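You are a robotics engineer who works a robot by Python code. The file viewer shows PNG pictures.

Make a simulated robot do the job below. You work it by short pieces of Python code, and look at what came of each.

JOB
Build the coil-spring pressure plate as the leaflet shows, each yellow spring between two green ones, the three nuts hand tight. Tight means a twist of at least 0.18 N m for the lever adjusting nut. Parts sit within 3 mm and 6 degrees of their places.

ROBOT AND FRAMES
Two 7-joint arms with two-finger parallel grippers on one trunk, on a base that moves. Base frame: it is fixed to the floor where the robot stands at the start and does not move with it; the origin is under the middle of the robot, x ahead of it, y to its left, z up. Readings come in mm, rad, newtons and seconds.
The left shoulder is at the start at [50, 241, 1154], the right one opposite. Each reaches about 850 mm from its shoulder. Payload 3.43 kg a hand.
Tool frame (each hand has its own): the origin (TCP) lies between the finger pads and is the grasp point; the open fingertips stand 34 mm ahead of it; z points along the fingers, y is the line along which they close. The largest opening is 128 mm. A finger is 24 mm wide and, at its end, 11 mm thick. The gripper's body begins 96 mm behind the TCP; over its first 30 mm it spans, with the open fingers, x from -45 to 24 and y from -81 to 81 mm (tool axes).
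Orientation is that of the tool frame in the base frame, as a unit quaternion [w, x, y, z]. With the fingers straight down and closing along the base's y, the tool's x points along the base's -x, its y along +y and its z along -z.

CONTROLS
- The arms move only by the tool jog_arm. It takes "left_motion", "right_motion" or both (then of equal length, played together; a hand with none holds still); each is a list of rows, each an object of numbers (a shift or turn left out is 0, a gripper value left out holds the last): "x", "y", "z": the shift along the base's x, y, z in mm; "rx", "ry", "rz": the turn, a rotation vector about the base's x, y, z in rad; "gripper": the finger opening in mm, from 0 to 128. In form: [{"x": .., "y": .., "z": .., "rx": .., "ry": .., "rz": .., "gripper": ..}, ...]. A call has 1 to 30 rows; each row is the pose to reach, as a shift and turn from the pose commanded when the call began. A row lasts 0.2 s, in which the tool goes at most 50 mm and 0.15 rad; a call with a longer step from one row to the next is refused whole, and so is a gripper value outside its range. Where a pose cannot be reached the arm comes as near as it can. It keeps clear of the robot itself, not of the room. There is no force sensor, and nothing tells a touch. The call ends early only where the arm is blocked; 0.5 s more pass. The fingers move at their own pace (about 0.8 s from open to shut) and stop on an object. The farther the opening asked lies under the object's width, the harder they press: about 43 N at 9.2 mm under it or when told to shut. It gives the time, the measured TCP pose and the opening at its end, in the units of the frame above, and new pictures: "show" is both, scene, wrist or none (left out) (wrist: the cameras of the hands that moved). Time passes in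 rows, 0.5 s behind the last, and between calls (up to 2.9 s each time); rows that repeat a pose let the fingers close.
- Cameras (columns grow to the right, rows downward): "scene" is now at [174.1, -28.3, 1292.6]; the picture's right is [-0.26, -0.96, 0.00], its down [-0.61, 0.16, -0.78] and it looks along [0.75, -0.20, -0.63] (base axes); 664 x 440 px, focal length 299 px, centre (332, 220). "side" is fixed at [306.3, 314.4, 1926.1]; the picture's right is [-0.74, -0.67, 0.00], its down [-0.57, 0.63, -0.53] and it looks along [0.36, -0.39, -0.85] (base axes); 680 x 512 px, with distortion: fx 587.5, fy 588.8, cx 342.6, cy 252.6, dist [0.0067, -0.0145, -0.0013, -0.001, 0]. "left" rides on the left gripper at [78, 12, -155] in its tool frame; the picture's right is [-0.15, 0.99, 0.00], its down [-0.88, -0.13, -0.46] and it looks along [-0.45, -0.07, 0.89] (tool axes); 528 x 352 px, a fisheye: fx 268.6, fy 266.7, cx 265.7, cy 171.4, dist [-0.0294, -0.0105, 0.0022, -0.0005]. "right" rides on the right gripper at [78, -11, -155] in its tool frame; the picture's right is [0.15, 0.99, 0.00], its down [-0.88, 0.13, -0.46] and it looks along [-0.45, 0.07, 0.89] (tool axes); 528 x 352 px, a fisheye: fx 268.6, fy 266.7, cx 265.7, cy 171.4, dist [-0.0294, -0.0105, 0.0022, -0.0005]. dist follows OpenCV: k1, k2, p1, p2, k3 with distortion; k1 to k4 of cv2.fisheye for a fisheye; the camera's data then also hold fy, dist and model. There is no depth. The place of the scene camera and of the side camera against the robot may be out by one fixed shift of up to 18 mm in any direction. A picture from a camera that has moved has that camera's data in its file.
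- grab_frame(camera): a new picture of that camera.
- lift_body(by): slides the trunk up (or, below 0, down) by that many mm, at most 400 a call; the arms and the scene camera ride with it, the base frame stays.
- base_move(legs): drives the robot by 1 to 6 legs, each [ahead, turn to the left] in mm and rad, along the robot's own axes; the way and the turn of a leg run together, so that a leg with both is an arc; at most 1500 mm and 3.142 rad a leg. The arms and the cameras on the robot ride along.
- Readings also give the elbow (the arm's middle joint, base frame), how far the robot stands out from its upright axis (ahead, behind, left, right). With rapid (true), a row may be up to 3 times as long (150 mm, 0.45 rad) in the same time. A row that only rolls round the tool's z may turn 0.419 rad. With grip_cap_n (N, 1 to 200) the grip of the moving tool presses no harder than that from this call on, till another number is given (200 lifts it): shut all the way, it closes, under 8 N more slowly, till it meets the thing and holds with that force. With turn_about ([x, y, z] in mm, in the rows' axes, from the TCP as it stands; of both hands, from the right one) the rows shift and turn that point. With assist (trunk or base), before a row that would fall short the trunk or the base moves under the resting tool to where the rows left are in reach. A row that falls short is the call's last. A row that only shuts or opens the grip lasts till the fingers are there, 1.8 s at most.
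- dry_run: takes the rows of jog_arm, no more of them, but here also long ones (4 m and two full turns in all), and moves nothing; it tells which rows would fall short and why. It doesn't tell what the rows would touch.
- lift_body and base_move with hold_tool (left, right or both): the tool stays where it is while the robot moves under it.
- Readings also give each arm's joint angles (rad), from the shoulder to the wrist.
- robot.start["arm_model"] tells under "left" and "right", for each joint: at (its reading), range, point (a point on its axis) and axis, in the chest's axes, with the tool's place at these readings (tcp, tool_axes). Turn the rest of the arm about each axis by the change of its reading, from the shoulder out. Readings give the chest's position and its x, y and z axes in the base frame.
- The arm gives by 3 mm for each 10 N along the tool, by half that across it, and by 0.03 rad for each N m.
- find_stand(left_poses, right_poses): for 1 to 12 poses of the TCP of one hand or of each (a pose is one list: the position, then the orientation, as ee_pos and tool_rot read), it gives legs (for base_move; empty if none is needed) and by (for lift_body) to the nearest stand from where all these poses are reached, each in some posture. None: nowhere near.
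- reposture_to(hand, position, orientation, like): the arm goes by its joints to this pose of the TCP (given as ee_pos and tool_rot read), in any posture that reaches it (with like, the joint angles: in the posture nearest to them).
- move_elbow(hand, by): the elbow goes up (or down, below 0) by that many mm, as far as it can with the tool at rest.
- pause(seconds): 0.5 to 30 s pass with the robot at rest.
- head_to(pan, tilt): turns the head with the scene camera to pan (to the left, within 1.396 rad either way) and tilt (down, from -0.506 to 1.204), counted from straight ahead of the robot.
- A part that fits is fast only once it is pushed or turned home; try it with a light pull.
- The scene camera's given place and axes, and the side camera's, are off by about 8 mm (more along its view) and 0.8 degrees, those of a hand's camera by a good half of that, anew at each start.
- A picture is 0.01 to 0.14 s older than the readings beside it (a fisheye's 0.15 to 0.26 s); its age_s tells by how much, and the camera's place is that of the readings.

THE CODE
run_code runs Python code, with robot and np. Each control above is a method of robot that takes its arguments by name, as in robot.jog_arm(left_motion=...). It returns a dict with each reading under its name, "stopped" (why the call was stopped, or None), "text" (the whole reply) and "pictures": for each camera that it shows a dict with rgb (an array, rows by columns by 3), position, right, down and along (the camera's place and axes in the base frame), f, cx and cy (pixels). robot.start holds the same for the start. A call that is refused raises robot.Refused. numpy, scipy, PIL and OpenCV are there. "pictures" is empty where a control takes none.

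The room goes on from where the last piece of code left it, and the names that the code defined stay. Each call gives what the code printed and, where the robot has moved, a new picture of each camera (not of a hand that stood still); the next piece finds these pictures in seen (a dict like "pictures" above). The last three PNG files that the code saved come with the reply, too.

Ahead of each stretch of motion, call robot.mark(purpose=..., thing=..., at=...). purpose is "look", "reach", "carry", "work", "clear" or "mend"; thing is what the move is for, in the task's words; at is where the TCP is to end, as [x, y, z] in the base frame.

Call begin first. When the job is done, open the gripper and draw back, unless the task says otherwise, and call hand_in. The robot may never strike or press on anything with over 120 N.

Request:
begin()

```text
The code runs in /workdir/runs/start0.
clock: 0.0
left_ee_pos: [420.2, 127.7, 1122.7]
left_tool_rot: [0.0, 0.0, 1.0, 0.0]
left_width: 127.9
left_joint angles: [1.895, 0.541, -1.335, 1.672, -1.232, 1.93, -1.915]
left_elbow: [309.5, 383.9, 1245.4]
right_ee_pos: [306.8, -523.6, 1138.2]
right_tool_rot: [-0.001, 0.0, 1.0, 0.0]
right_width: 128.2
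right_joint angles: [2.091, -0.103, 1.372, 1.665, 1.023, 1.745, 1.477]
right_elbow: [314.1, -228.0, 1313.0]
trunk travel left (down, up): [-325.0, 76.0]
robot x, y, heading: [0.8, -0.2, -0.004]
stands out: [467.0, 280.0, 450.0, 604.0]
chest position: [1.6, 0.1, 1153.4]
chest axes: [[1.0, 0.0, 0.0], [0.0, 1.0, 0.0], [0.0, 0.0, 1.0]]
head pan, tilt: [-0.265, 0.679]
at 0 s; pictures: scene, right, left, side
```

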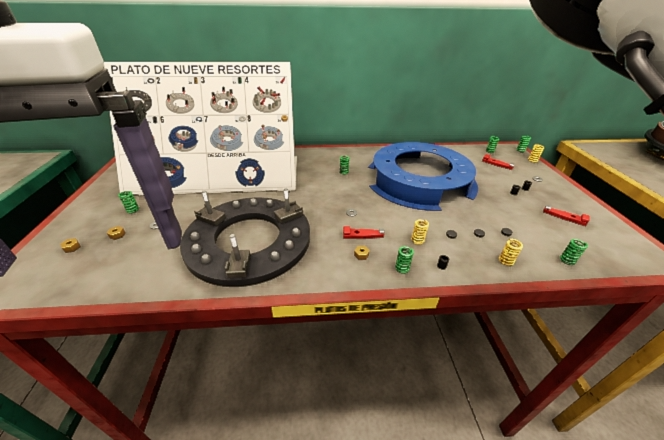

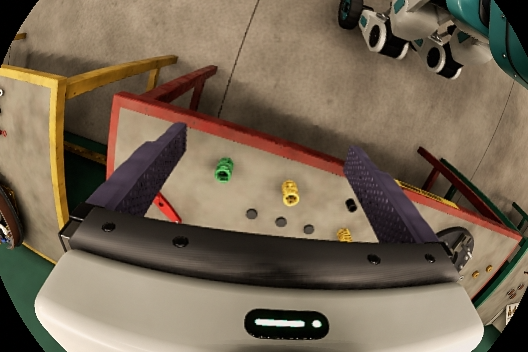

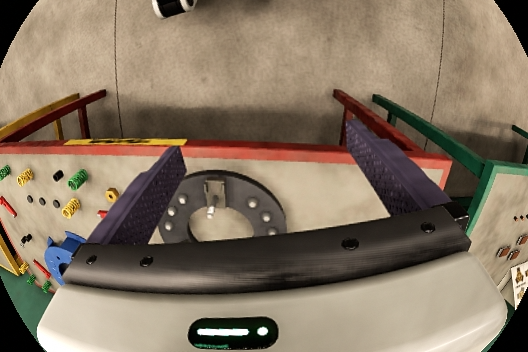

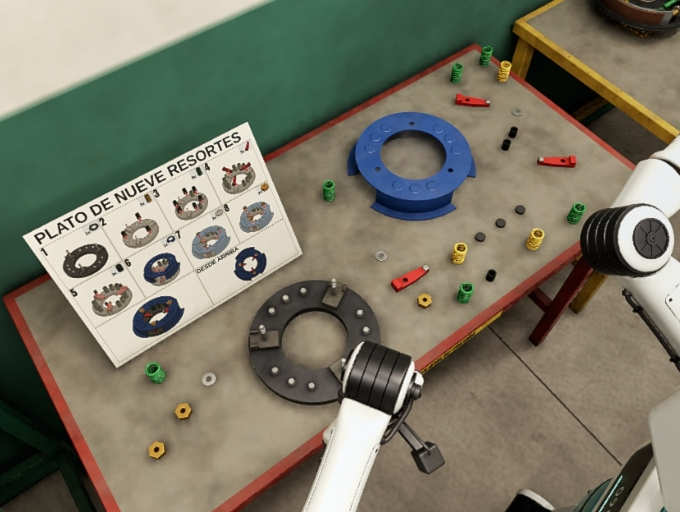

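```python
import numpy as np, cv2, os
from PIL import Image
print(robot.start.keys())
for k,v in robot.start['pictures'].items():
    print(k, {a:(b if a!='rgb' else b.shape) for a,b in v.items()})
print(robot.start['arm_model'])
print(robot.start['text'])
def crop(img, box, s, name):
    im = Image.fromarray(img).crop(box)
    im = im.resize((im.width*s, im.height*s), Image.LANCZOS)
    im.save(name)
P=robot.start['pictures']
crop(P['scene']['rgb'], (100,55,310,200), 6, 'a.png')
crop(P['side']['rgb'], (15,115,315,375), 4, 'b.png')
print(os.listdir('.'))
```

```text
dict_keys(['stopped', 'text', 'clock', 'left_ee_pos', 'left_tool_rot', 'left_width', 'left_joint angles', 'left_elbow', 'right_ee_pos', 'right_tool_rot', 'right_width', 'right_joint angles', 'right_elbow', 'trunk travel left (down, up)', 'robot x, y, heading', 'stands out', 'chest position', 'chest axes', 'head pan, tilt', 'pictures', 'arm_model'])
scene {'position': array([ 174.1,  -28.3, 1292.6]), 'right': array([-0.2623, -0.965 ,  0.    ]), 'down': array([-0.6055,  0.1646, -0.7787]), 'along': array([ 0.7514, -0.2043, -0.6274]), 'f': 298.8, 'cx': 332.0, 'cy': 220.0, 'age_s': 0.114, 'rgb': (440, 664, 3)}
right {'position': array([ 228.5, -535.1, 1293.1]), 'right': array([-1.484e-01,  9.889e-01, -1.000e-04]), 'down': array([0.8804, 0.1322, 0.4555]), 'along': array([ 0.4504,  0.0675, -0.8902]), 'f': 268.6, 'cx': 265.7, 'cy': 171.4, 'fy': 266.7, 'dist': array([-0.0294, -0.0105,  0.0022, -0.0005]), 'model': 'fisheye', 'age_s': 0.191, 'rgb': (352, 528, 3)}
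left {'position': array([ 344.9,  138.8, 1277.7]), 'right': array([ 1.462e-01,  9.893e-01, -5.000e-04]), 'down': array([ 0.8807, -0.1298,  0.4555]), 'along': array([ 0.4505, -0.0671, -0.8902]), 'f': 268.6, 'cx': 265.7, 'cy': 171.4, 'fy': 266.7, 'dist': array([-0.0294, -0.0105,  0.0022, -0.0005]), 'model': 'fisheye', 'age_s': 0.24, 'rgb': (352, 528, 3)}
side {'position': array([ 306.3,  314.4, 1926.1]), 'right': array([-0.7412, -0.6713,  0.    ]), 'down': array([-0.5683,  0.6274, -0.5323]), 'along': array([ 0.3573, -0.3945, -0.8465]), 'f': 587.5, 'cx': 342.6, 'cy': 252.6, 'fy': 588.8, 'dist': array([ 0.0067, -0.0145, -0.0013, -0.001 ,  0.    ]), 'model': 'radial', 'age_s': 0.111, 'rgb': (512, 680, 3)}
{'left': {'at': [1.89578, 0.5414, -1.3343, 1.67203, -1.23203, 1.93051, -1.91375], 'range': [[-1.15192, 2.96706], [-0.40143, 2.56563], [-2.56563, 2.56563], [0.03491, 2.51327], [-2.86234, 2.86234], [-2.00713, 2.00713], [-3.00197, 3.00197]], 'point': [[50.0, 176.7, 0.0], [50.0, 241.1, 0.0], [125.5, 289.1, 25.5], [309.8, 384.2, 92.5], [357.1, 308.2, 132.5], [421.5, 128.5, 204.4], [421.5, 128.5, 149.4]], 'axis': [[0.0, -1.0, 0.0], [-0.3193, 0.0, 0.9476], [-0.8122, -0.5153, -0.2737], [0.4248, -0.2008, -0.8827], [-0.3158, 0.881, -0.3524], [0.9414, 0.3374, -0.0002], [0.0001, 0.0004, 1.0]], 'slides': [False, False, False, False, False, False, False], 'tcp': [421.5, 128.4, -31.6], 'tool_axes': [[-1.0, -0.0011, 0.0001], [-0.0011, 1.0, -0.0004], [-0.0001, -0.0004, -1.0]]}, 'right': {'at': [2.09143, -0.1028, 1.37165, 1.66452, 1.02241, 1.74603, 1.47707], 'range': [[-1.15192, 2.96706], [-0.40143, 2.56563], [-2.56563, 2.56563], [0.03491, 2.51327], [-2.86234, 2.86234], [-2.00713, 2.00713], [-3.00197, 3.00197]], 'point': [[50.0, -176.8, 0.0], [50.0, -241.2, 0.0], [130.3, -231.6, 46.0], [317.3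, -228.8, 157.8], [325.6, -322.7, 184.8], [306.9, -522.7, 220.4], [306.9, -522.7, 165.4]], 'axis': [[0.0, -1.0, 0.0], [0.4974, 0.0, -0.8675], [0.8629, 0.1027, 0.4948], [0.5052, -0.1969, -0.8402], [-0.0919, -0.9804, 0.1744], [0.9956, -0.0933, 0.0], [0.0, -0.0002, -1.0]], 'slides': [False, False, False, False, False, False, False], 'tcp': [306.9, -522.8, -15.6], 'tool_axes': [[-1.0, -0.0002, 0.0], [-0.0002, 1.0, -0.0002], [0.0, -0.0002, -1.0]]}}
clock: 0.0
left_ee_pos: [420.2, 127.7, 1122.7]
left_tool_rot: [0.0, 0.0, 1.0, 0.0]
left_width: 127.9
left_joint angles: [1.895, 0.541, -1.335, 1.672, -1.232, 1.93, -1.915]
left_elbow: [309.5, 383.9, 1245.4]
right_ee_pos: [306.8, -523.6, 1138.2]
right_tool_rot: [-0.001, 0.0, 1.0, 0.0]
right_width: 128.2
right_joint angles: [2.091, -0.103, 1.372, 1.665, 1.023, 1.745, 1.477]
right_elbow: [314.1, -228.0, 1313.0]
trunk travel left (down, up): [-325.0, 76.0]
robot x, y, heading: [0.8, -0.2, -0.004]
stands out: [467.0, 280.0, 450.0, 604.0]
chest position: [1.6, 0.1, 1153.4]
chest axes: [[1.0, 0.0, 0.0], [0.0, 1.0, 0.0], [0.0, 0.0, 1.0]]
head pan, tilt: [-0.265, 0.679]
['now.json', '.link', '.new', 'a.png', '.mark', '.shown', 'printed.txt', 'pics', 'b.png']
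at 0 s; pictures: a.png, b.png
```

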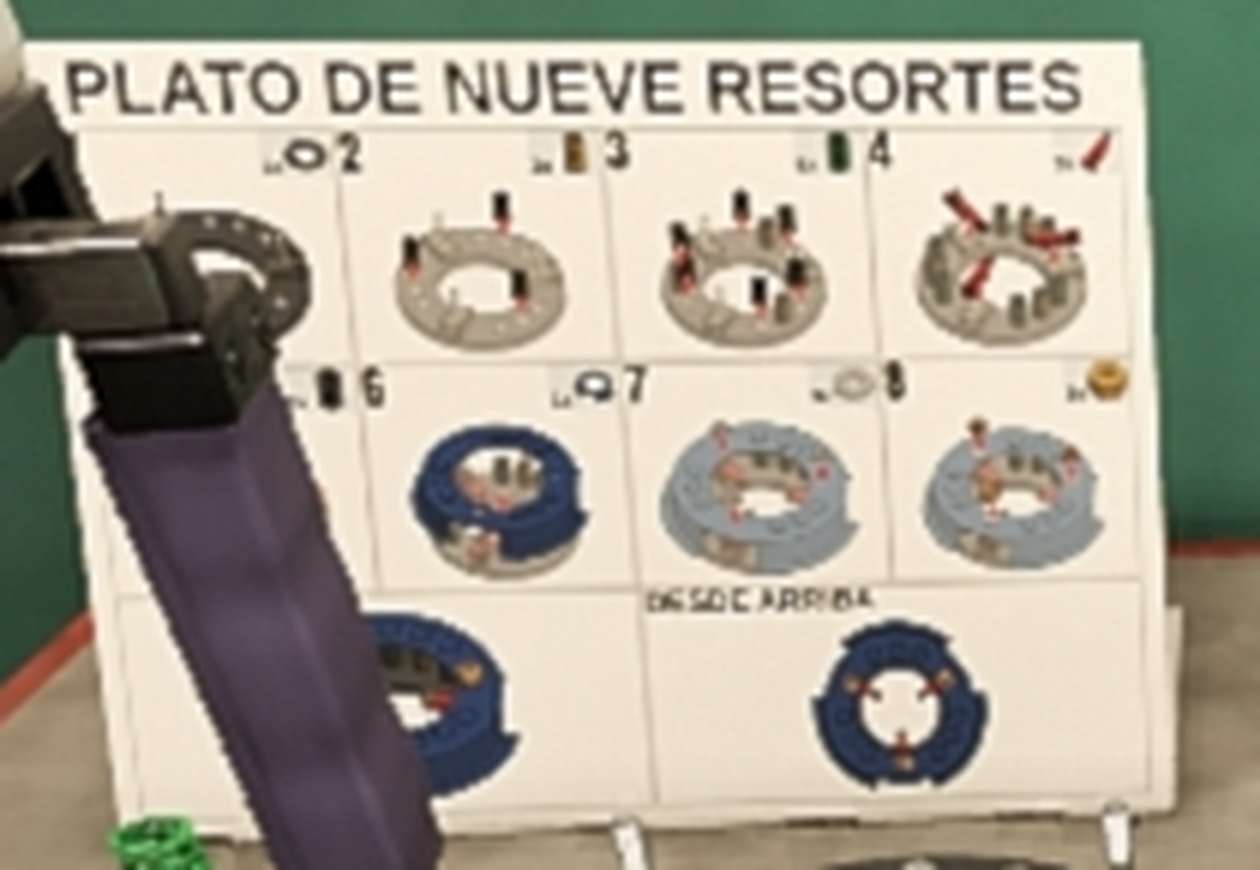

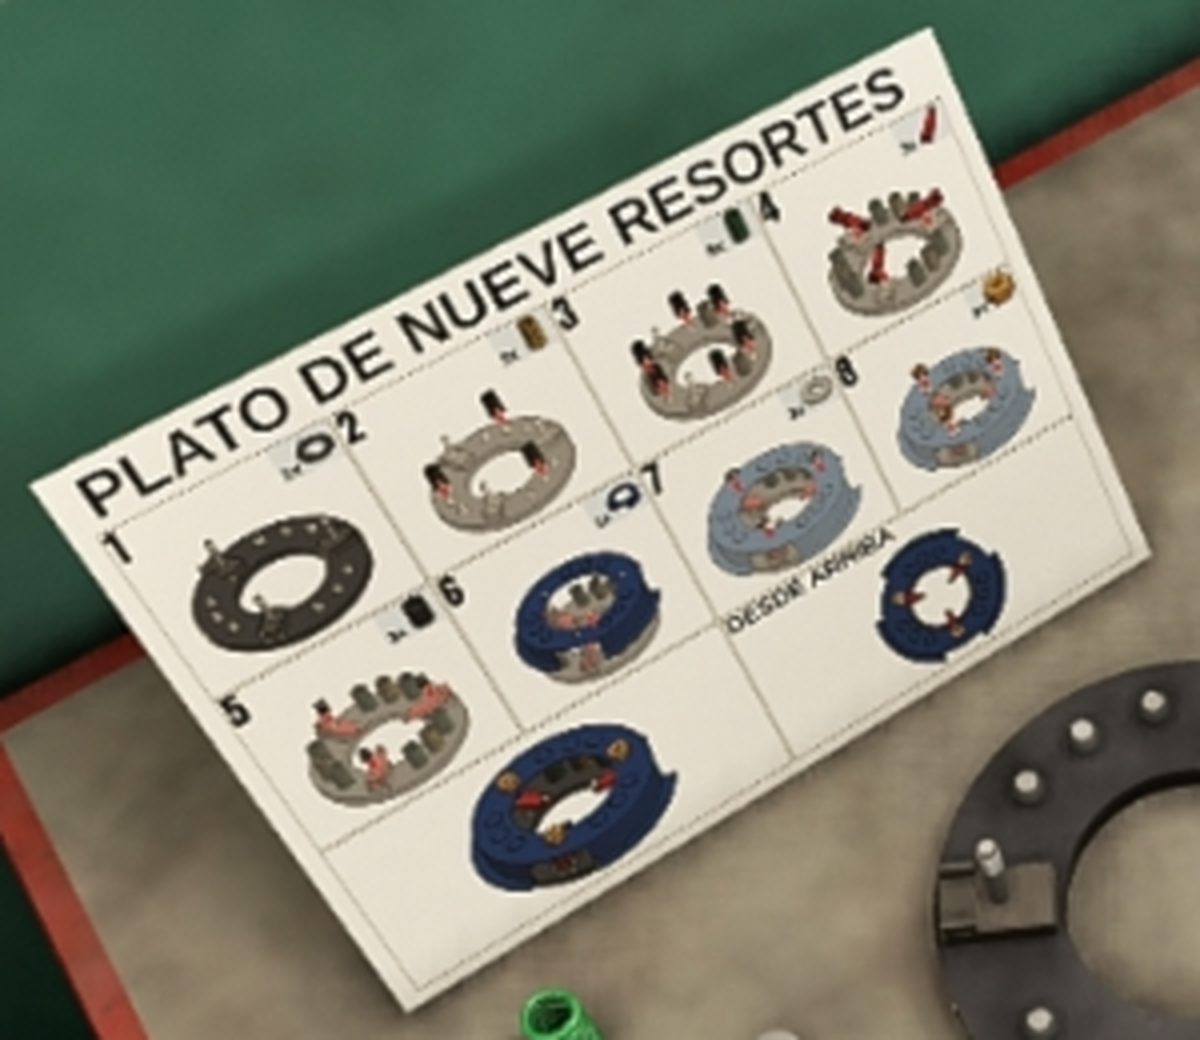

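```python
crop(P['scene']['rgb'], (325,125,605,285), 5, 'a.png')
crop(P['side']['rgb'], (310,35,610,325), 4, 'b.png')
crop(P['side']['rgb'], (130,260,440,470), 4, 'c.png')
```

```text
at 0 s; pictures: a.png, b.png, c.png
```

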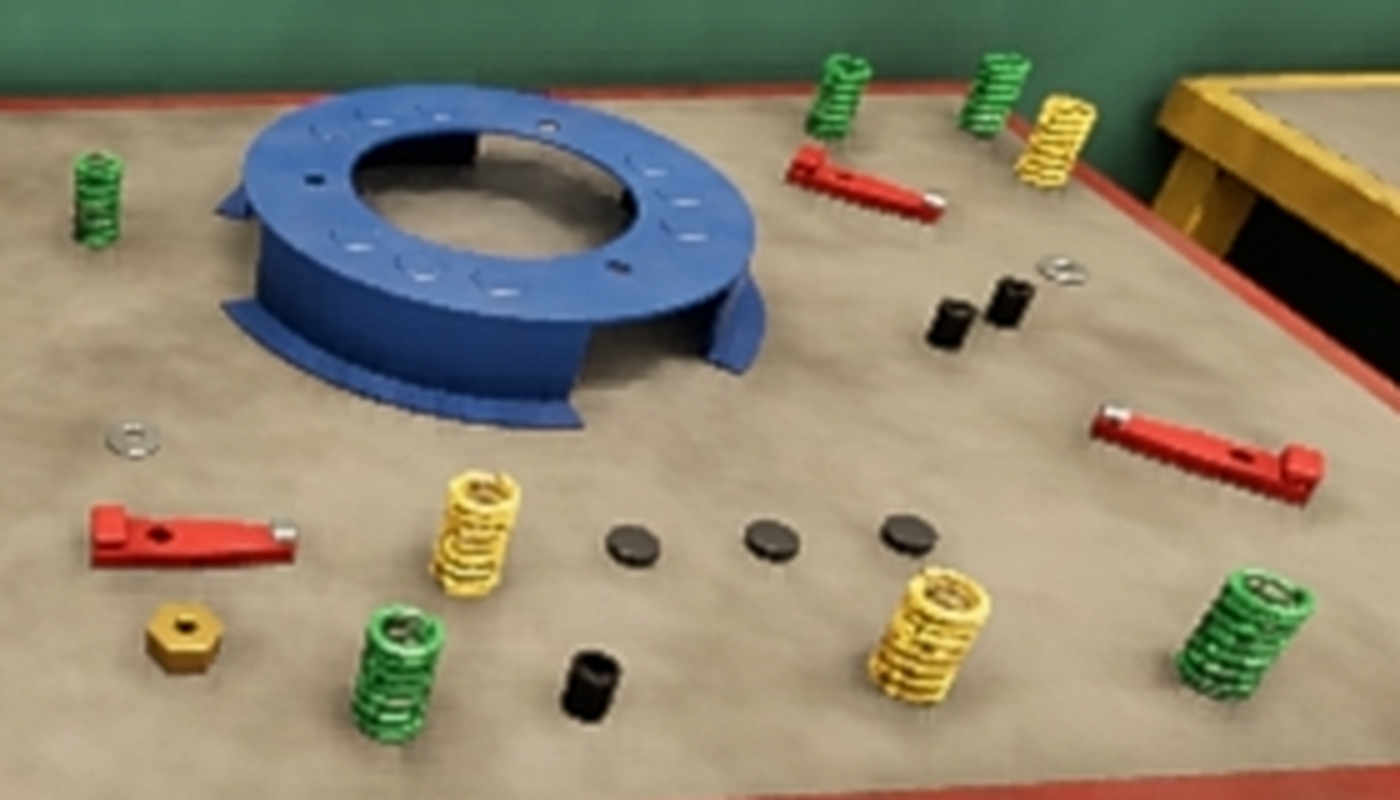

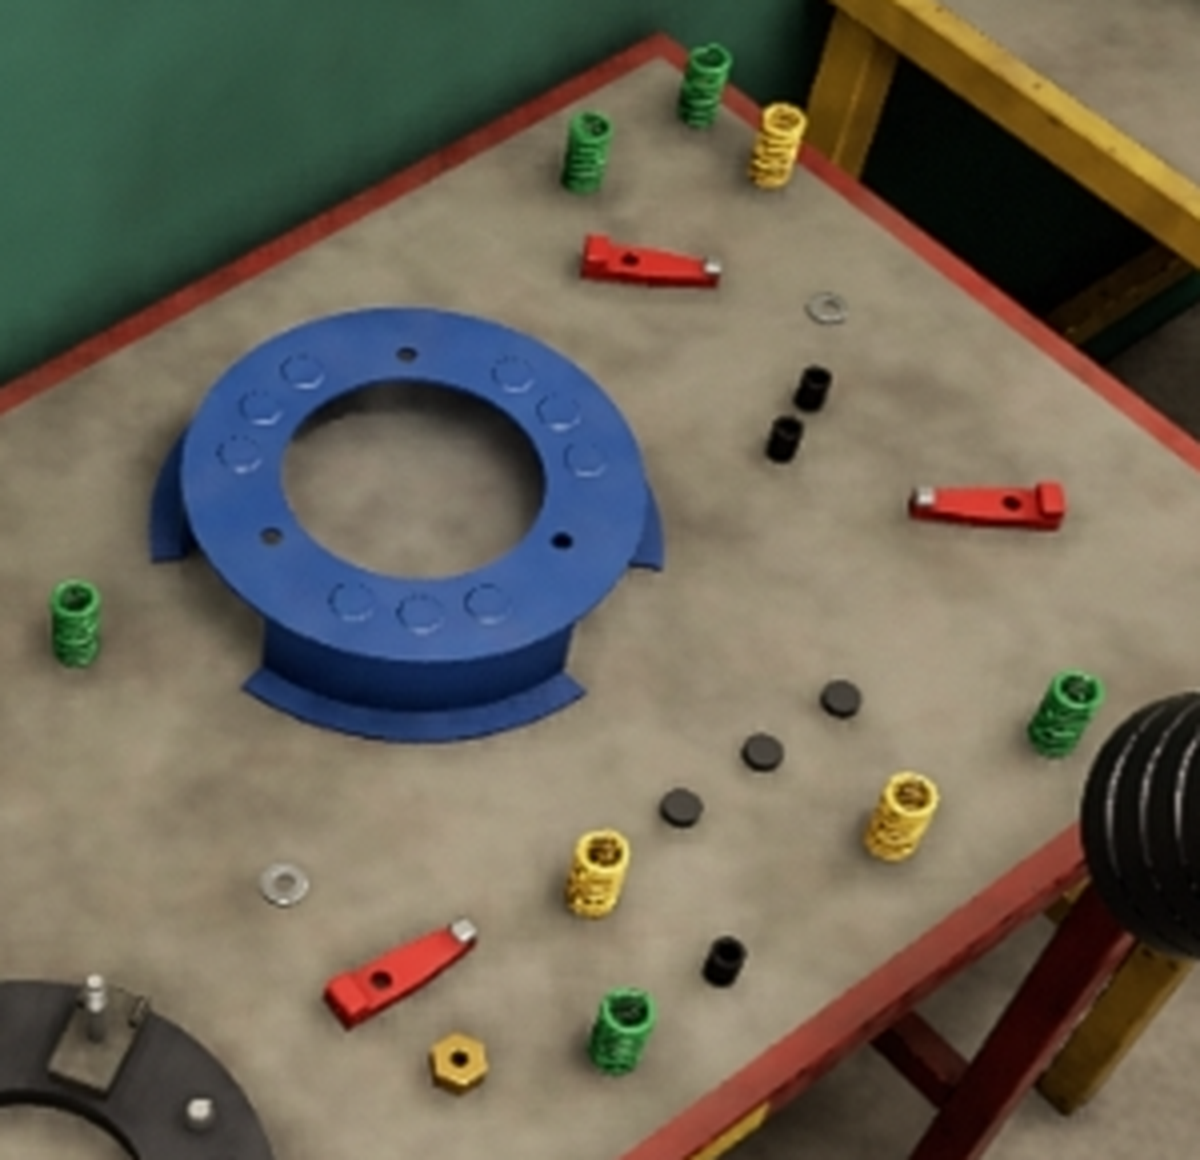

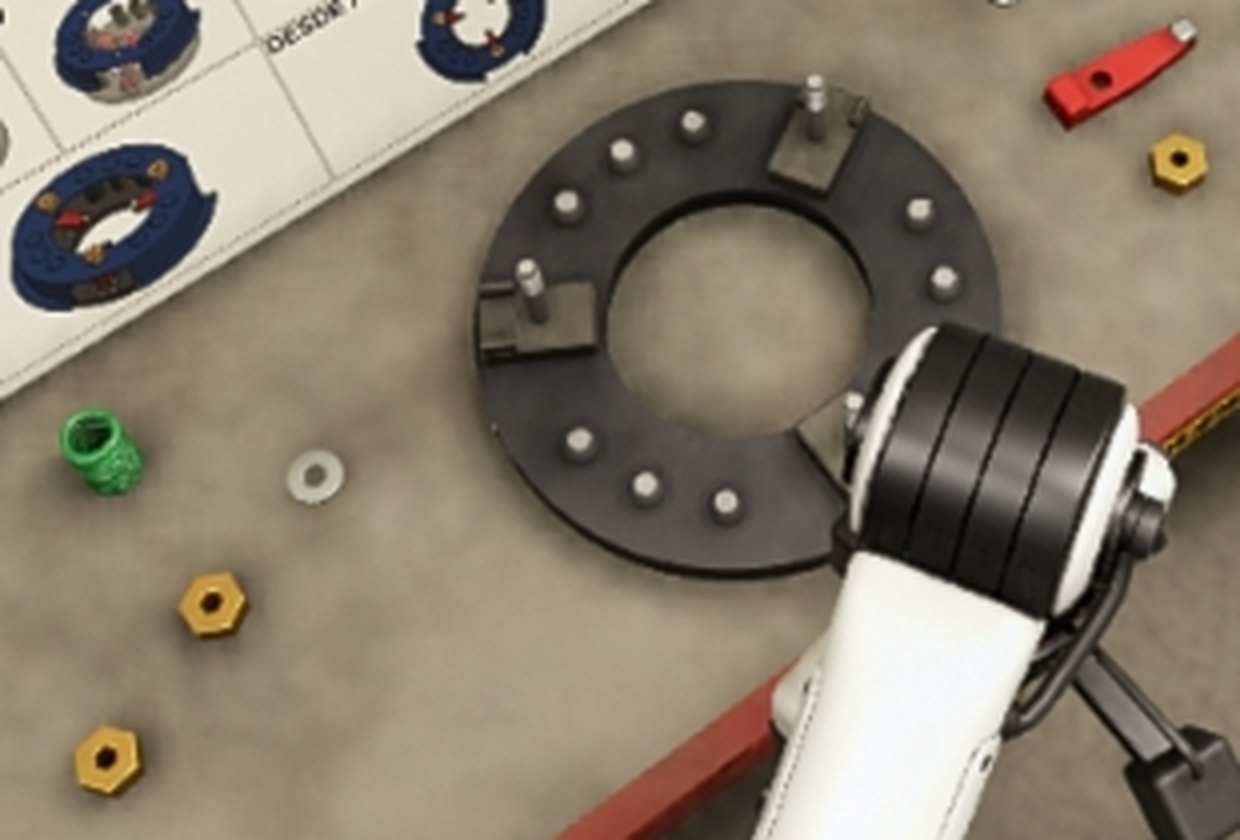

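```python
lib = r'''
import numpy as np, cv2
from PIL import Image, ImageDraw
from scipy.spatial.transform import Rotation as Rot
from scipy.optimize import least_squares
def q2R(q): return Rot.from_quat([q[1],q[2],q[3],q[0]]).as_matrix()
def R2q(R):
    q=Rot.from_matrix(R).as_quat(); return [q[3],q[0],q[1],q[2]]
def rv(v): return Rot.from_rotvec(np.array(v,float)).as_matrix()
def Rz(a): return rv([0,0,a])
class Cam:
    def __init__(s,p,pos=None,R=None):
        s.p=p; s.pos=np.array(p['position'],float) if pos is None else np.array(pos,float)
        if R is None:
            M=np.array([p['right'],p['down'],p['along']],float).T
            U,_,V=np.linalg.svd(M); R=U@V
        s.R=R
        s.fx=p['f']; s.fy=p.get('fy',p['f']); s.cx=p['cx']; s.cy=p['cy']
        s.model=p.get('model','pin'); s.d=np.array(p.get('dist',[0]*5),float)
        s.rgb=p.get('rgb')
    def adj(s,d):  # d: 3 shift (camera axes), 3 rot (camera axes)
        return Cam(s.p,s.pos+s.R@np.array(d[:3]),s.R@rv(d[3:6]))
    def proj(s,X):
        X=np.asarray(X,float); Y=(X-s.pos)@s.R
        x,y,z=Y[...,0],Y[...,1],Y[...,2]
        if s.model=='fisheye':
            r=np.hypot(x,y)+1e-12; t=np.arctan2(r,z); k=s.d
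            td=t*(1+k[0]*t**2+k[1]*t**4+k[2]*t**6+k[3]*t**8)
            a=x/r*td; b=y/r*td
        else:
            a=x/z;b=y/z
            if s.model=='radial':
                k1,k2,p1,p2,k3=s.d; r2=a*a+b*b; f=1+k1*r2+k2*r2**2+k3*r2**3
                a,b=a*f+2*p1*a*b+p2*(r2+2*a*a), b*f+p1*(r2+2*b*b)+2*p2*a*b
        return np.stack([s.fx*a+s.cx,s.fy*b+s.cy],-1)
    def ray(s,uv):
        uv=np.asarray(uv,float); a=(uv[...,0]-s.cx)/s.fx; b=(uv[...,1]-s.cy)/s.fy
        if s.model=='fisheye':
            td=np.hypot(a,b)+1e-12; t=td.copy(); k=s.d
            for i in range(15): t=td/(1+k[0]*t**2+k[1]*t**4+k[2]*t**6+k[3]*t**8)
            d=np.stack([a/td*np.sin(t),b/td*np.sin(t),np.cos(t)],-1)
        else:
            if s.model=='radial':
                k1,k2,p1,p2,k3=s.d; a0,b0=a,b
                for i in range(10):
                    r2=a*a+b*b; f=1+k1*r2+k2*r2**2+k3*r2**3
                    a,b=(a0-2*p1*a*b-p2*(r2+2*a*a))/f,(b0-p1*(r2+2*b*b)-2*p2*a*b)/f
            d=np.stack([a,b,np.ones_like(a)],-1); d=d/np.linalg.norm(d,axis=-1,keepdims=True)
        return d@s.R.T
    def onz(s,uv,z):
        d=s.ray(uv); t=(z-s.pos[2])/d[...,2]
        return s.pos+d*t[...,None]
def tri(obs):
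    A=np.zeros((3,3));b=np.zeros(3)
    for c,uv in obs:
        d=c.ray(uv); M=np.eye(3)-np.outer(d,d); A+=M; b+=M@c.pos
    X=np.linalg.solve(A,b)
    return X,[np.round(c.proj(X)-np.array(uv),1) for c,uv in obs]
def zoom(img,box,s,name=None,step=10,marks=None,curves=None,gam=1.0):
    """pixel-centre convention: pixel index i has coordinate i"""
    if gam!=1: img=(255*(img/255.)**gam).astype(np.uint8)
    box=[int(round(b)) for b in box]
    im=Image.fromarray(img).crop(box); im=im.resize((im.width*s,im.height*s),Image.BICUBIC)
    d=ImageDraw.Draw(im)
    f=lambda u,v:((u-box[0]+.5)*s,(v-box[1]+.5)*s)
    if step:
        for u in range((box[0]//step+1)*step,box[2],step):
            x,_=f(u,0); d.line([x,0,x,8],fill=(255,255,0)); d.text((x+2,8),str(u),fill=(255,255,0))
            for v in range((box[1]//step+1)*step,box[3],step):
                x,y=f(u,v); d.point([(x,y),(x+1,y),(x,y+1),(x-1,y),(x,y-1)],fill=(0,255,255))
        for v in range((box[1]//step+1)*step,box[3],step):
            _,y=f(0,v); d.line([0,y,8,y],fill=(255,255,0)); d.text((10,y-5),str(v),fill=(255,255,0))
    if marks is not None:
        for m in np.reshape(marks,(-1,2)):
            x,y=f(*m); d.line([x-4,y,x+4,y],fill=(255,0,255)); d.line([x,y-4,x,y+4],fill=(255,0,255))
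    if curves is not None:
        for c in curves:
            d.line([f(*m) for m in c],fill=(255,0,255))
    if name: im.save(name)
    return im
def sheet(ims,name,cols=4):
    w=max(i.width for i in ims);h=max(i.height for i in ims); rows=(len(ims)+cols-1)//cols
    S=Image.new('RGB',((w+3)*min(cols,len(ims)),(h+3)*rows))
    for k,i in enumerate(ims): S.paste(i,((k%cols)*(w+3),(k//cols)*(h+3)))
    S.save(name)
def circ(c,r,n=48):
    a=np.linspace(0,2*np.pi,n+1); return np.array(c,float)+np.stack([r*np.cos(a),r*np.sin(a),0*a],-1)
'''
open('lib.py','w').write(lib); exec(lib)
np.set_printoptions(precision=2,suppress=True,linewidth=160)
C0={k:Cam(v) for k,v in P.items()}
def sc(x,y): return (325+x/5-.5,125+y/5-.5)
def sb(x,y): return (310+x/4-.5,35+y/4-.5)
pairs={'disk1':((633,545),(681,806)),'disk2':((772,539),(762,751)),'disk3':((908,533),(840,697)),'washA':((133,439),(284,884)),'washB':((1063,269),(827,307)),
'nut1':((185,627),(459,1058)),'hole1':((315,179),(271,536)),'hole2':((547,125),(407,354)),'hole3':((619,266),(562,541)),'lev1':((160,534),(381,980)),'lev2':((1242,455),(1011,503)),'lev3':((843,175),(630,260)),
'Y1':((487,489),(604,850)),'Y2':((951,592),(912,793)),'G':((406,628),(628,1009)),'G2':((1272,592),(1078,690)),'G3':((98,164),(76,599))}
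for k,(a,b) in pairs.items():
    print(k,*tri([(C0['scene'],sc(*a)),(C0['side'],sb(*b))]))
zoom(P['scene']['rgb'],(170,180,320,295),8,'a.png',gam=.7)
zoom(P['left']['rgb'],(0,150,300,290),4,'b.png',step=20,gam=.8)
zoom(P['right']['rgb'],(140,140,400,260),5,'c.png',step=20,gam=.8)
```

```text
disk1 [ 557.89 -393.47  883.34] [array([ 2.3, -0.9]), array([-1.7,  1.5])]
disk2 [ 546.91 -453.23  881.89] [array([ 2.5, -0.7]), array([-1.9,  1.4])]
disk3 [ 536.54 -513.58  879.86] [array([ 2.8, -0.6]), array([-2.1,  1.3])]
washA [ 681.79 -214.65  883.76] [array([ 1.5, -1. ]), array([-1.1,  1.7])]
washB [ 713.56 -771.3   866.61] [array([ 3.5, -0.8]), array([-3.1,  1.6])]
nut1 [ 548.13 -189.92  897.51] [array([ 1.3, -0.9]), array([-0.7,  1.3])]
hole1 [ 817.94 -358.78  926.07] [array([ 1.9, -1. ]), array([-1.7,  1.8])]
hole2 [ 850.87 -517.02  922.19] [array([ 2.6, -1.2]), array([-2.5,  2.2])]
hole3 [ 698.03 -463.97  925.61] [array([ 2.3, -0.9]), array([-2. ,  1.6])]
lev1 [ 605.45 -200.07  893.57] [array([ 1.3, -0.9]), array([-0.8,  1.3])]
lev2 [ 541.49 -698.35  879.45] [array([ 3.7, -0.4]), array([-2.8,  1.1])]
lev3 [ 822.27 -709.02  879.01] [array([ 3.2, -1. ]), array([-3.,  2.])]
Y1 [ 560.21 -316.77  927.58] [array([ 1.6, -0.8]), array([-1.2,  1.2])]
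Y2 [ 465.36 -452.07  924.98] [array([ 2.6, -0.5]), array([-1.9,  1. ])]
G [ 496.89 -250.21  929.59] [array([ 1.3, -0.7]), array([-0.8,  1. ])]
G2 [ 437.49 -571.07  920.13] [array([ 3.5, -0.2]), array([-2.4,  0.8])]
G3 [ 867.84 -255.26  924.31] [array([ 1.7, -1.1]), array([-1.5,  2.1])]
at 0 s; pictures: a.png, b.png, c.png
```

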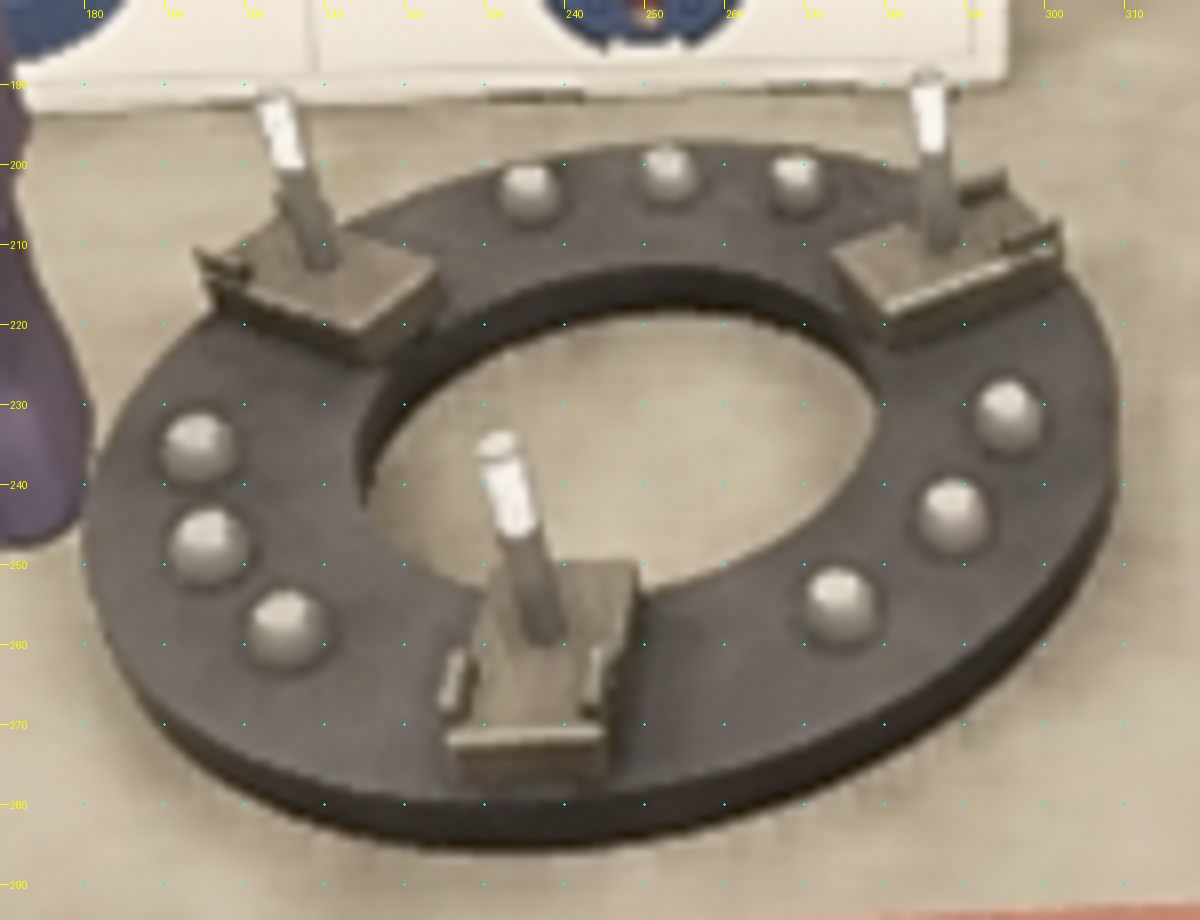

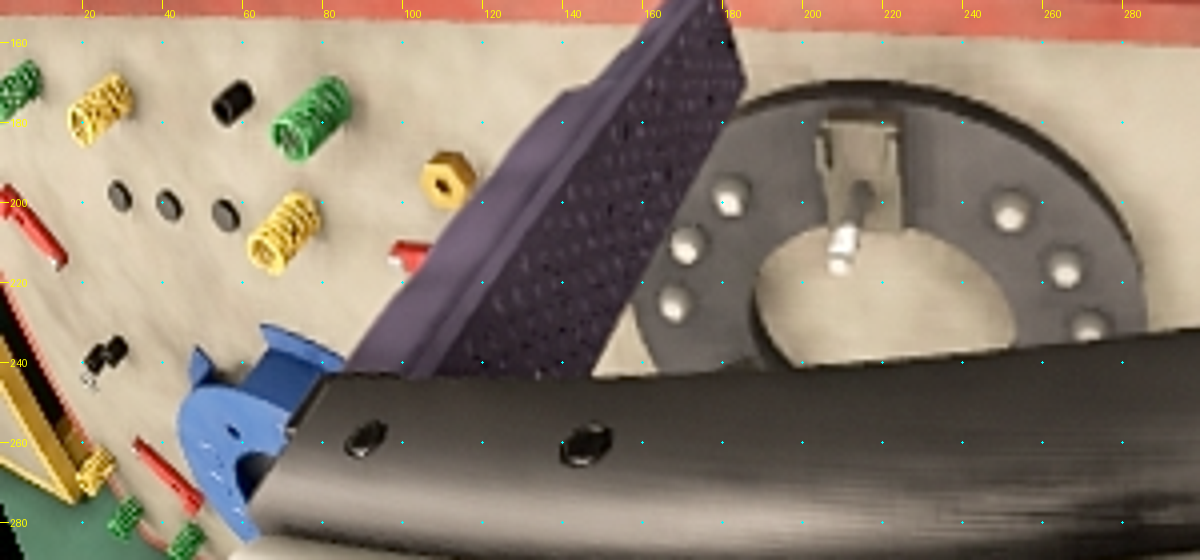

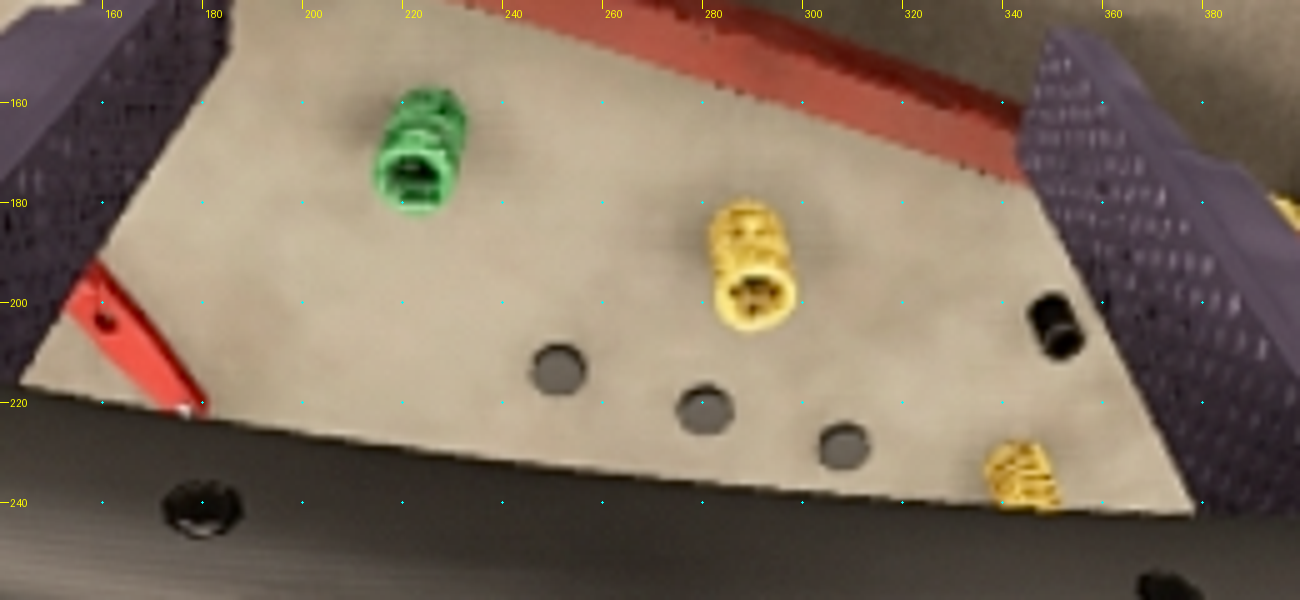

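```python
zoom(P['side']['rgb'],(240,270,390,410),8,'a.png',gam=.7)
im1=zoom(P['side']['rgb'],(135,350,225,470),6,gam=.8)
im2=zoom(P['scene']['rgb'],(50,180,170,265),6,gam=.8)
sheet([im1,im2],'b.png',2)
im1=zoom(P['right']['rgb'],(400,200,528,320),6,gam=.8)
im2=zoom(P['right']['rgb'],(300,0,528,130),3,gam=.8,step=20)
sheet([im1,im2],'c.png',2)
```

```text
at 0 s; pictures: a.png, b.png, c.png
```

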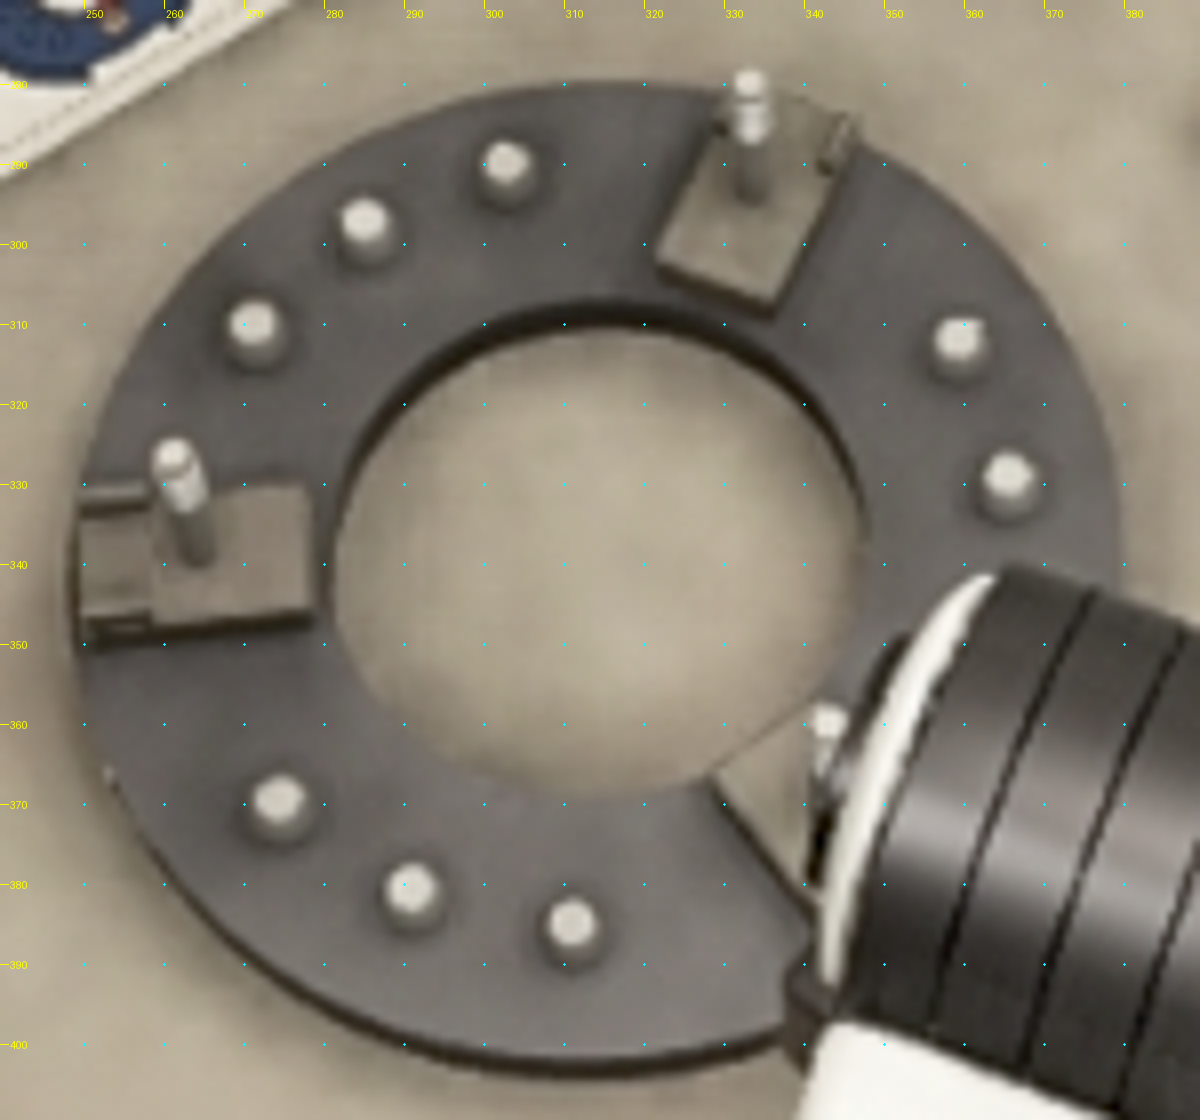

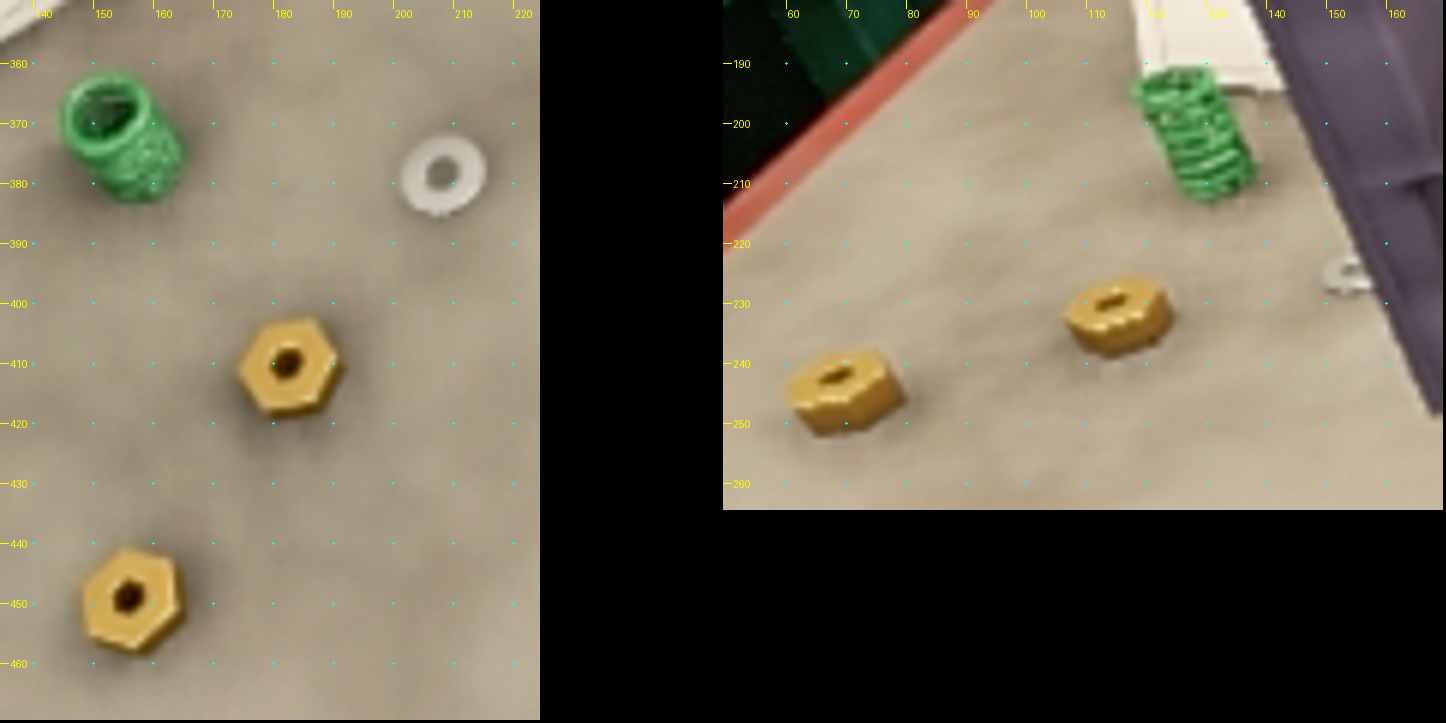

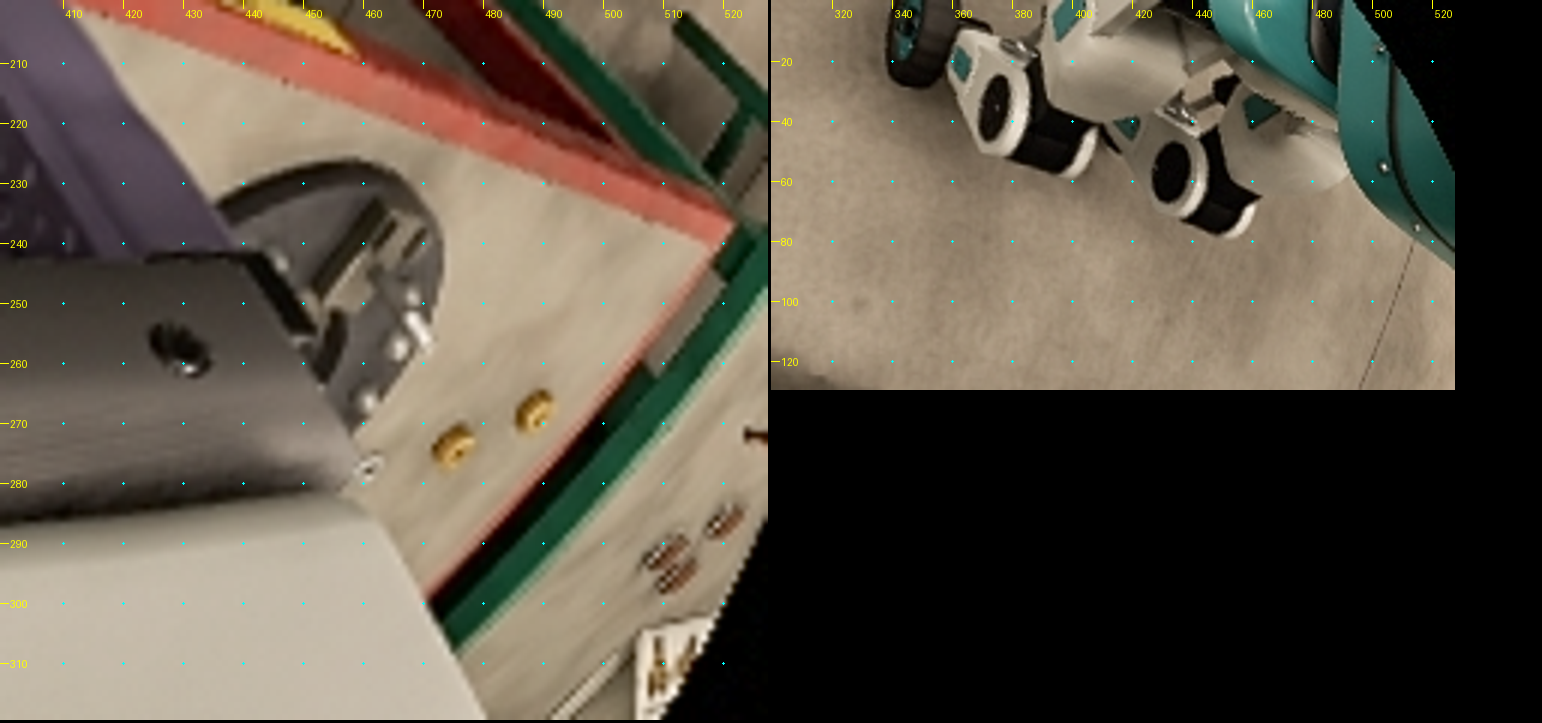

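```python
obs0={'scene':{},'side':{},'left':{},'right':{}}
for k,(a,b) in pairs.items(): obs0['scene'][k]=sc(*a); obs0['side'][k]=sb(*b)
obs0['scene'].update(S0=(231.5,235),S1=(285.5,189.3),S2=(203.5,191.5),A0=(273.7,252),A1=(288.3,241),A2=(295.3,228.8),B0=(268.8,200.2),B1=(252.6,199.2),B2=(235,201.4),C0=(193.6,232.8),C1=(194.8,244.6),C2=(204.6,254.8),nut2=(114.2,229.8),nut3=(68.3,242.1),washC=(154.3,224.8),G4=(124.3,193.8),
  G5=sc(846,66),G6=sc(1004,64),Y3=sc(1072,107),K1=sc(596,664),K2=sc(958,306),K3=sc(1016,286))
obs0['side'].update(S1=(333,279.7),S2=(261,326.2),S0=(343,359.5),A2=(359,311.8),A1=(365.4,328.8),B0=(302.6,289.6),B1=(285,297),B2=(271,310),C0=(274.2,369.6),C1=(290.7,380.5),C2=(310.9,384.8),nut2=(182.4,410),nut3=(155.8,448.8),washC=(208.2,378.4),G4=(152,368.2),
  G5=sb(591,126),G6=sb(711,58),Y3=sb(784,118),K1=sb(729,950),K2=sb(788,428),K3=sb(817,377))
obs0['left'].update(S0=(209.4,215.3),A0=(182,200.2),A1=(171,212),A2=(168,226.5),C2=(252,203.6),C1=(266,217.3),disk1=(55.6,203.3),disk2=(41.5,200.8),disk3=(29,198.3),nut1=(110,196),Y1=(66,212),Y2=(20.7,180.8),G=(72.5,184),hole3=(57.7,257.3))
obs0['right'].update(disk3=(251.2,213.6),disk2=(280.6,221.8),disk1=(308.3,229.2),Y2=(290.5,198.7),G2=(222.5,175),lev2=(160.6,203.5),nut2=(475.8,275),nut3=(489.3,268.7),washC=(460.8,277.6),S0=(470,256.3),K1=(351.8,208))
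def cls(k):
    if k[0]=='S': return 'stud'
    if k[0] in 'ABC' and k[1].isdigit(): return 'peg'
    if k[0] in 'GY': return 'spr'
    if k[0]=='K': return 'blk'
    return k[:3]
names=sorted(obs0['scene']); classes=sorted(set(map(cls,names))); cams=list(obs0)
X0={k:tri([(C0[c],obs0[c][k]) for c in cams if k in obs0[c]])[0] for k in names}
def unpack(x):
    D={c:x[6*i:6*i+6] for i,c in enumerate(cams)}; sh=x[24:27]; Z=dict(zip(classes,x[27:27+len(classes)])); o=27+len(classes)
    X={k:np.array([x[o+2*i],x[o+2*i+1],Z[cls(k)]]) for i,k in enumerate(names)}
    CC={c:C0[c].adj(D[c]) for c in cams}
    for c in('scene','side'): CC[c].pos=CC[c].pos+sh
    return D,sh,Z,X,CC
def res(x):
    D,sh,Z,X,CC=unpack(x); r=[]
    for c in cams:
        for k,uv in obs0[c].items(): r+=list((CC[c].proj(X[k])-uv)/.35)
        s=1 if c in('scene','side') else .55
        r+=list(D[c][:3]/(5*s))+list(D[c][3:]/(.009*s))
    r+=list(sh/8)
    return np.array(r)
x0=np.r_[np.zeros(27),[np.mean([X0[k][2] for k in names if cls(k)==c]) for c in classes],np.ravel([X0[k][:2] for k in names])]
s=least_squares(res,x0,loss='soft_l1',x_scale='jac'); D,sh,Z,X,CC=unpack(s.x)
print(s.cost,sh,{k:round(v,1) for k,v in Z.items()})
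for c in cams: print(c,D[c][:3],D[c][3:]*57.3,{k:np.round(CC[c].proj(X[k])-uv,1).tolist() for k,uv in obs0[c].items() if np.abs(CC[c].proj(X[k])-uv).max()>.6})
for k in names: print(k,X[k])
cen=np.mean([X[k] for k in names if cls(k)=='peg'],0); print(cen)
for k in names:
    if cls(k) in('peg','stud'): d=X[k]-cen; print(k,np.hypot(*d[:2]).round(1),np.degrees(np.arctan2(d[1],d[0])).round(1))
cov=np.linalg.inv(s.jac.T@s.jac); print(np.sqrt(np.diag(cov))[:40])
```

```text
33.94613908721375 [-2.33 -4.24 -8.2 ] {'blk': np.float64(897.8), 'dis': np.float64(881.1), 'hol': np.float64(926.4), 'lev': np.float64(886.7), 'nut': np.float64(890.9), 'peg': np.float64(907.3), 'spr': np.float64(922.0), 'stud': np.float64(962.3), 'was': np.float64(879.1)}
scene [-1.17  5.25 -1.83] [ 0.9   0.72 -0.54] {'S0': [0.9, 0.2], 'washC': [0.8, -0.2]}
side [ 0.65 -4.28  3.09] [-0.14 -0.02 -0.32] {'washC': [-0.2, 0.8]}
left [ 0.85 -1.51  0.15] [ 0.08 -0.1  -0.07] {'Y2': [-1.4, -0.2]}
right [-0.72  2.1  -0.76] [ 0.03 -0.04  0.21] {'S0': [0.2, 0.8]}
A0 [564.43 -38.06 907.34]
A1 [586.51 -67.34 907.34]
A2 [618.66 -85.73 907.34]
B0 [731.49 -46.73 907.34]
B1 [745.01 -12.27 907.34]
B2 [744.96  25.43 907.34]
C0 [654.97 103.83 907.34]
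C1 [618.36  98.65 907.34]
C2 [586.47  79.96 907.34]
G [ 496.35 -259.69  921.98]
G2 [ 434.61 -574.56  921.98]
G3 [ 864.64 -262.39  921.98]
G4 [810.96 252.44 921.98]
G5 [ 883.93 -751.68  921.98]
G6 [ 865.44 -854.11  921.98]
K1 [ 484.06 -334.66  897.75]
K2 [ 659.86 -647.95  897.75]
K3 [ 669.78 -692.67  897.75]
S0 [561.95  23.06 962.31]
S1 [681.   -80.66 962.31]
S2 [710.85  75.37 962.31]
Y1 [ 559.17 -325.56  921.98]
Y2 [ 463.69 -459.66  921.98]
Y3 [ 799.37 -840.09  921.98]
disk1 [ 556.07 -401.21  881.05]
disk2 [ 544.53 -459.93  881.05]
disk3 [ 533.18 -518.67  881.05]
hole1 [ 813.38 -364.22  926.45]
hole2 [ 843.97 -519.47  926.45]
hole3 [ 694.38 -469.08  926.45]
lev1 [ 604.84 -209.32  886.7 ]
lev2 [ 536.19 -697.06  886.7 ]
lev3 [ 814.12 -707.94  886.7 ]
nut1 [ 547.44 -199.28  890.9 ]
nut2 [725.74 262.45 890.9 ]
nut3 [706.75 335.57 890.9 ]
washA [ 680.2  -223.13  879.12]
washB [ 703.98 -764.45  879.12]
washC [740.44 193.67 879.12]
[650.1    6.42 907.34]
A0 96.5 -152.6
A1 97.4 -130.8
A2 97.4 -108.8
B0 97.2 -33.1
B1 96.7 -11.1
B2 96.8 11.3
C0 97.5 87.1
C1 97.5 109.0
C2 97.2 130.9
S0 89.7 169.3
S1 92.4 -70.5
S2 91.9 48.6
[3.77 5.62 4.14 0.   0.   0.   4.02 5.33 4.87 0.   0.   0.   2.71 2.75 2.32 0.   0.   0.   2.72 3.04 2.43 0.   0.   0.   4.81 4.72 5.71 3.58 3.68 3.65 3.85
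 3.75 3.59 3.48 3.36 3.84 3.29 2.52 3.37 2.51]
at 0 s; pictures: none, as the robot has not moved
```

```python
im1=zoom(P['side']['rgb'],(480,330,680,512),4,gam=.6,step=20)
im2=zoom(P['left']['rgb'],(120,0,240,50),4,gam=.6,step=20)
sheet([im1,im2],'a.png',2)
zoom(P['right']['rgb'],(320,0,528,130),6,'b.png',gam=.7,step=20)
ZT=877
for n,uv in dict(backright=(476,43),backleft=(4,295),front1=(216,511),front2=(583,240),right=(636,166)).items(): print(n,CC['side'].onz(uv,ZT))
for n,uv in dict(f1=(0,322),f2=(272,305),f3=(440,296),f4=(663,286),br=(521,141)).items(): print(n,CC['scene'].onz(uv,ZT))
for n,(a,b) in dict(tr=((290,62),(247.5,122)),br=((295.5,189),(302.5,253)),bl=((119.5,194),(117,367.5))).items(): print(n,*tri([(CC['scene'],a),(CC['side'],b)]))
print(CC['side'].onz((23,235.5),1120))
print(tri([(CC['right'],(444,64)),(CC['left'],(175,3))]))
```

```text
backright [ 926.76 -906.87  877.  ]
backleft [1173.16  353.43  877.  ]
front1 [560.26 331.65 877.  ]
front2 [ 389.52 -543.9   877.  ]
right [ 404.  -806.3  877. ]
f1 [548.92 375.55 877.  ]
f2 [475.46 -21.58 877.  ]
f3 [ 421.98 -294.09  877.  ]
f4 [ 340.83 -686.37  877.  ]
br [ 928.29 -915.31  877.  ]
tr [ 948.14 -144.4  1140.04] [array([-0.4,  0.3]), array([ 0.4, -0.5])]
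br [ 802.71 -117.09  882.24] [array([-0.1,  0.1]), array([ 0.1, -0.2])]
bl [878.85 292.74 884.46] [array([-0.,  0.]), array([ 0., -0.])]
[1046.03  263.46 1120.  ]
(array([169.62, -51.69, 651.76]), [array([-2.6,  5.8]), array([-0.7, -7.4])])
at 0 s; pictures: a.png, b.png
```

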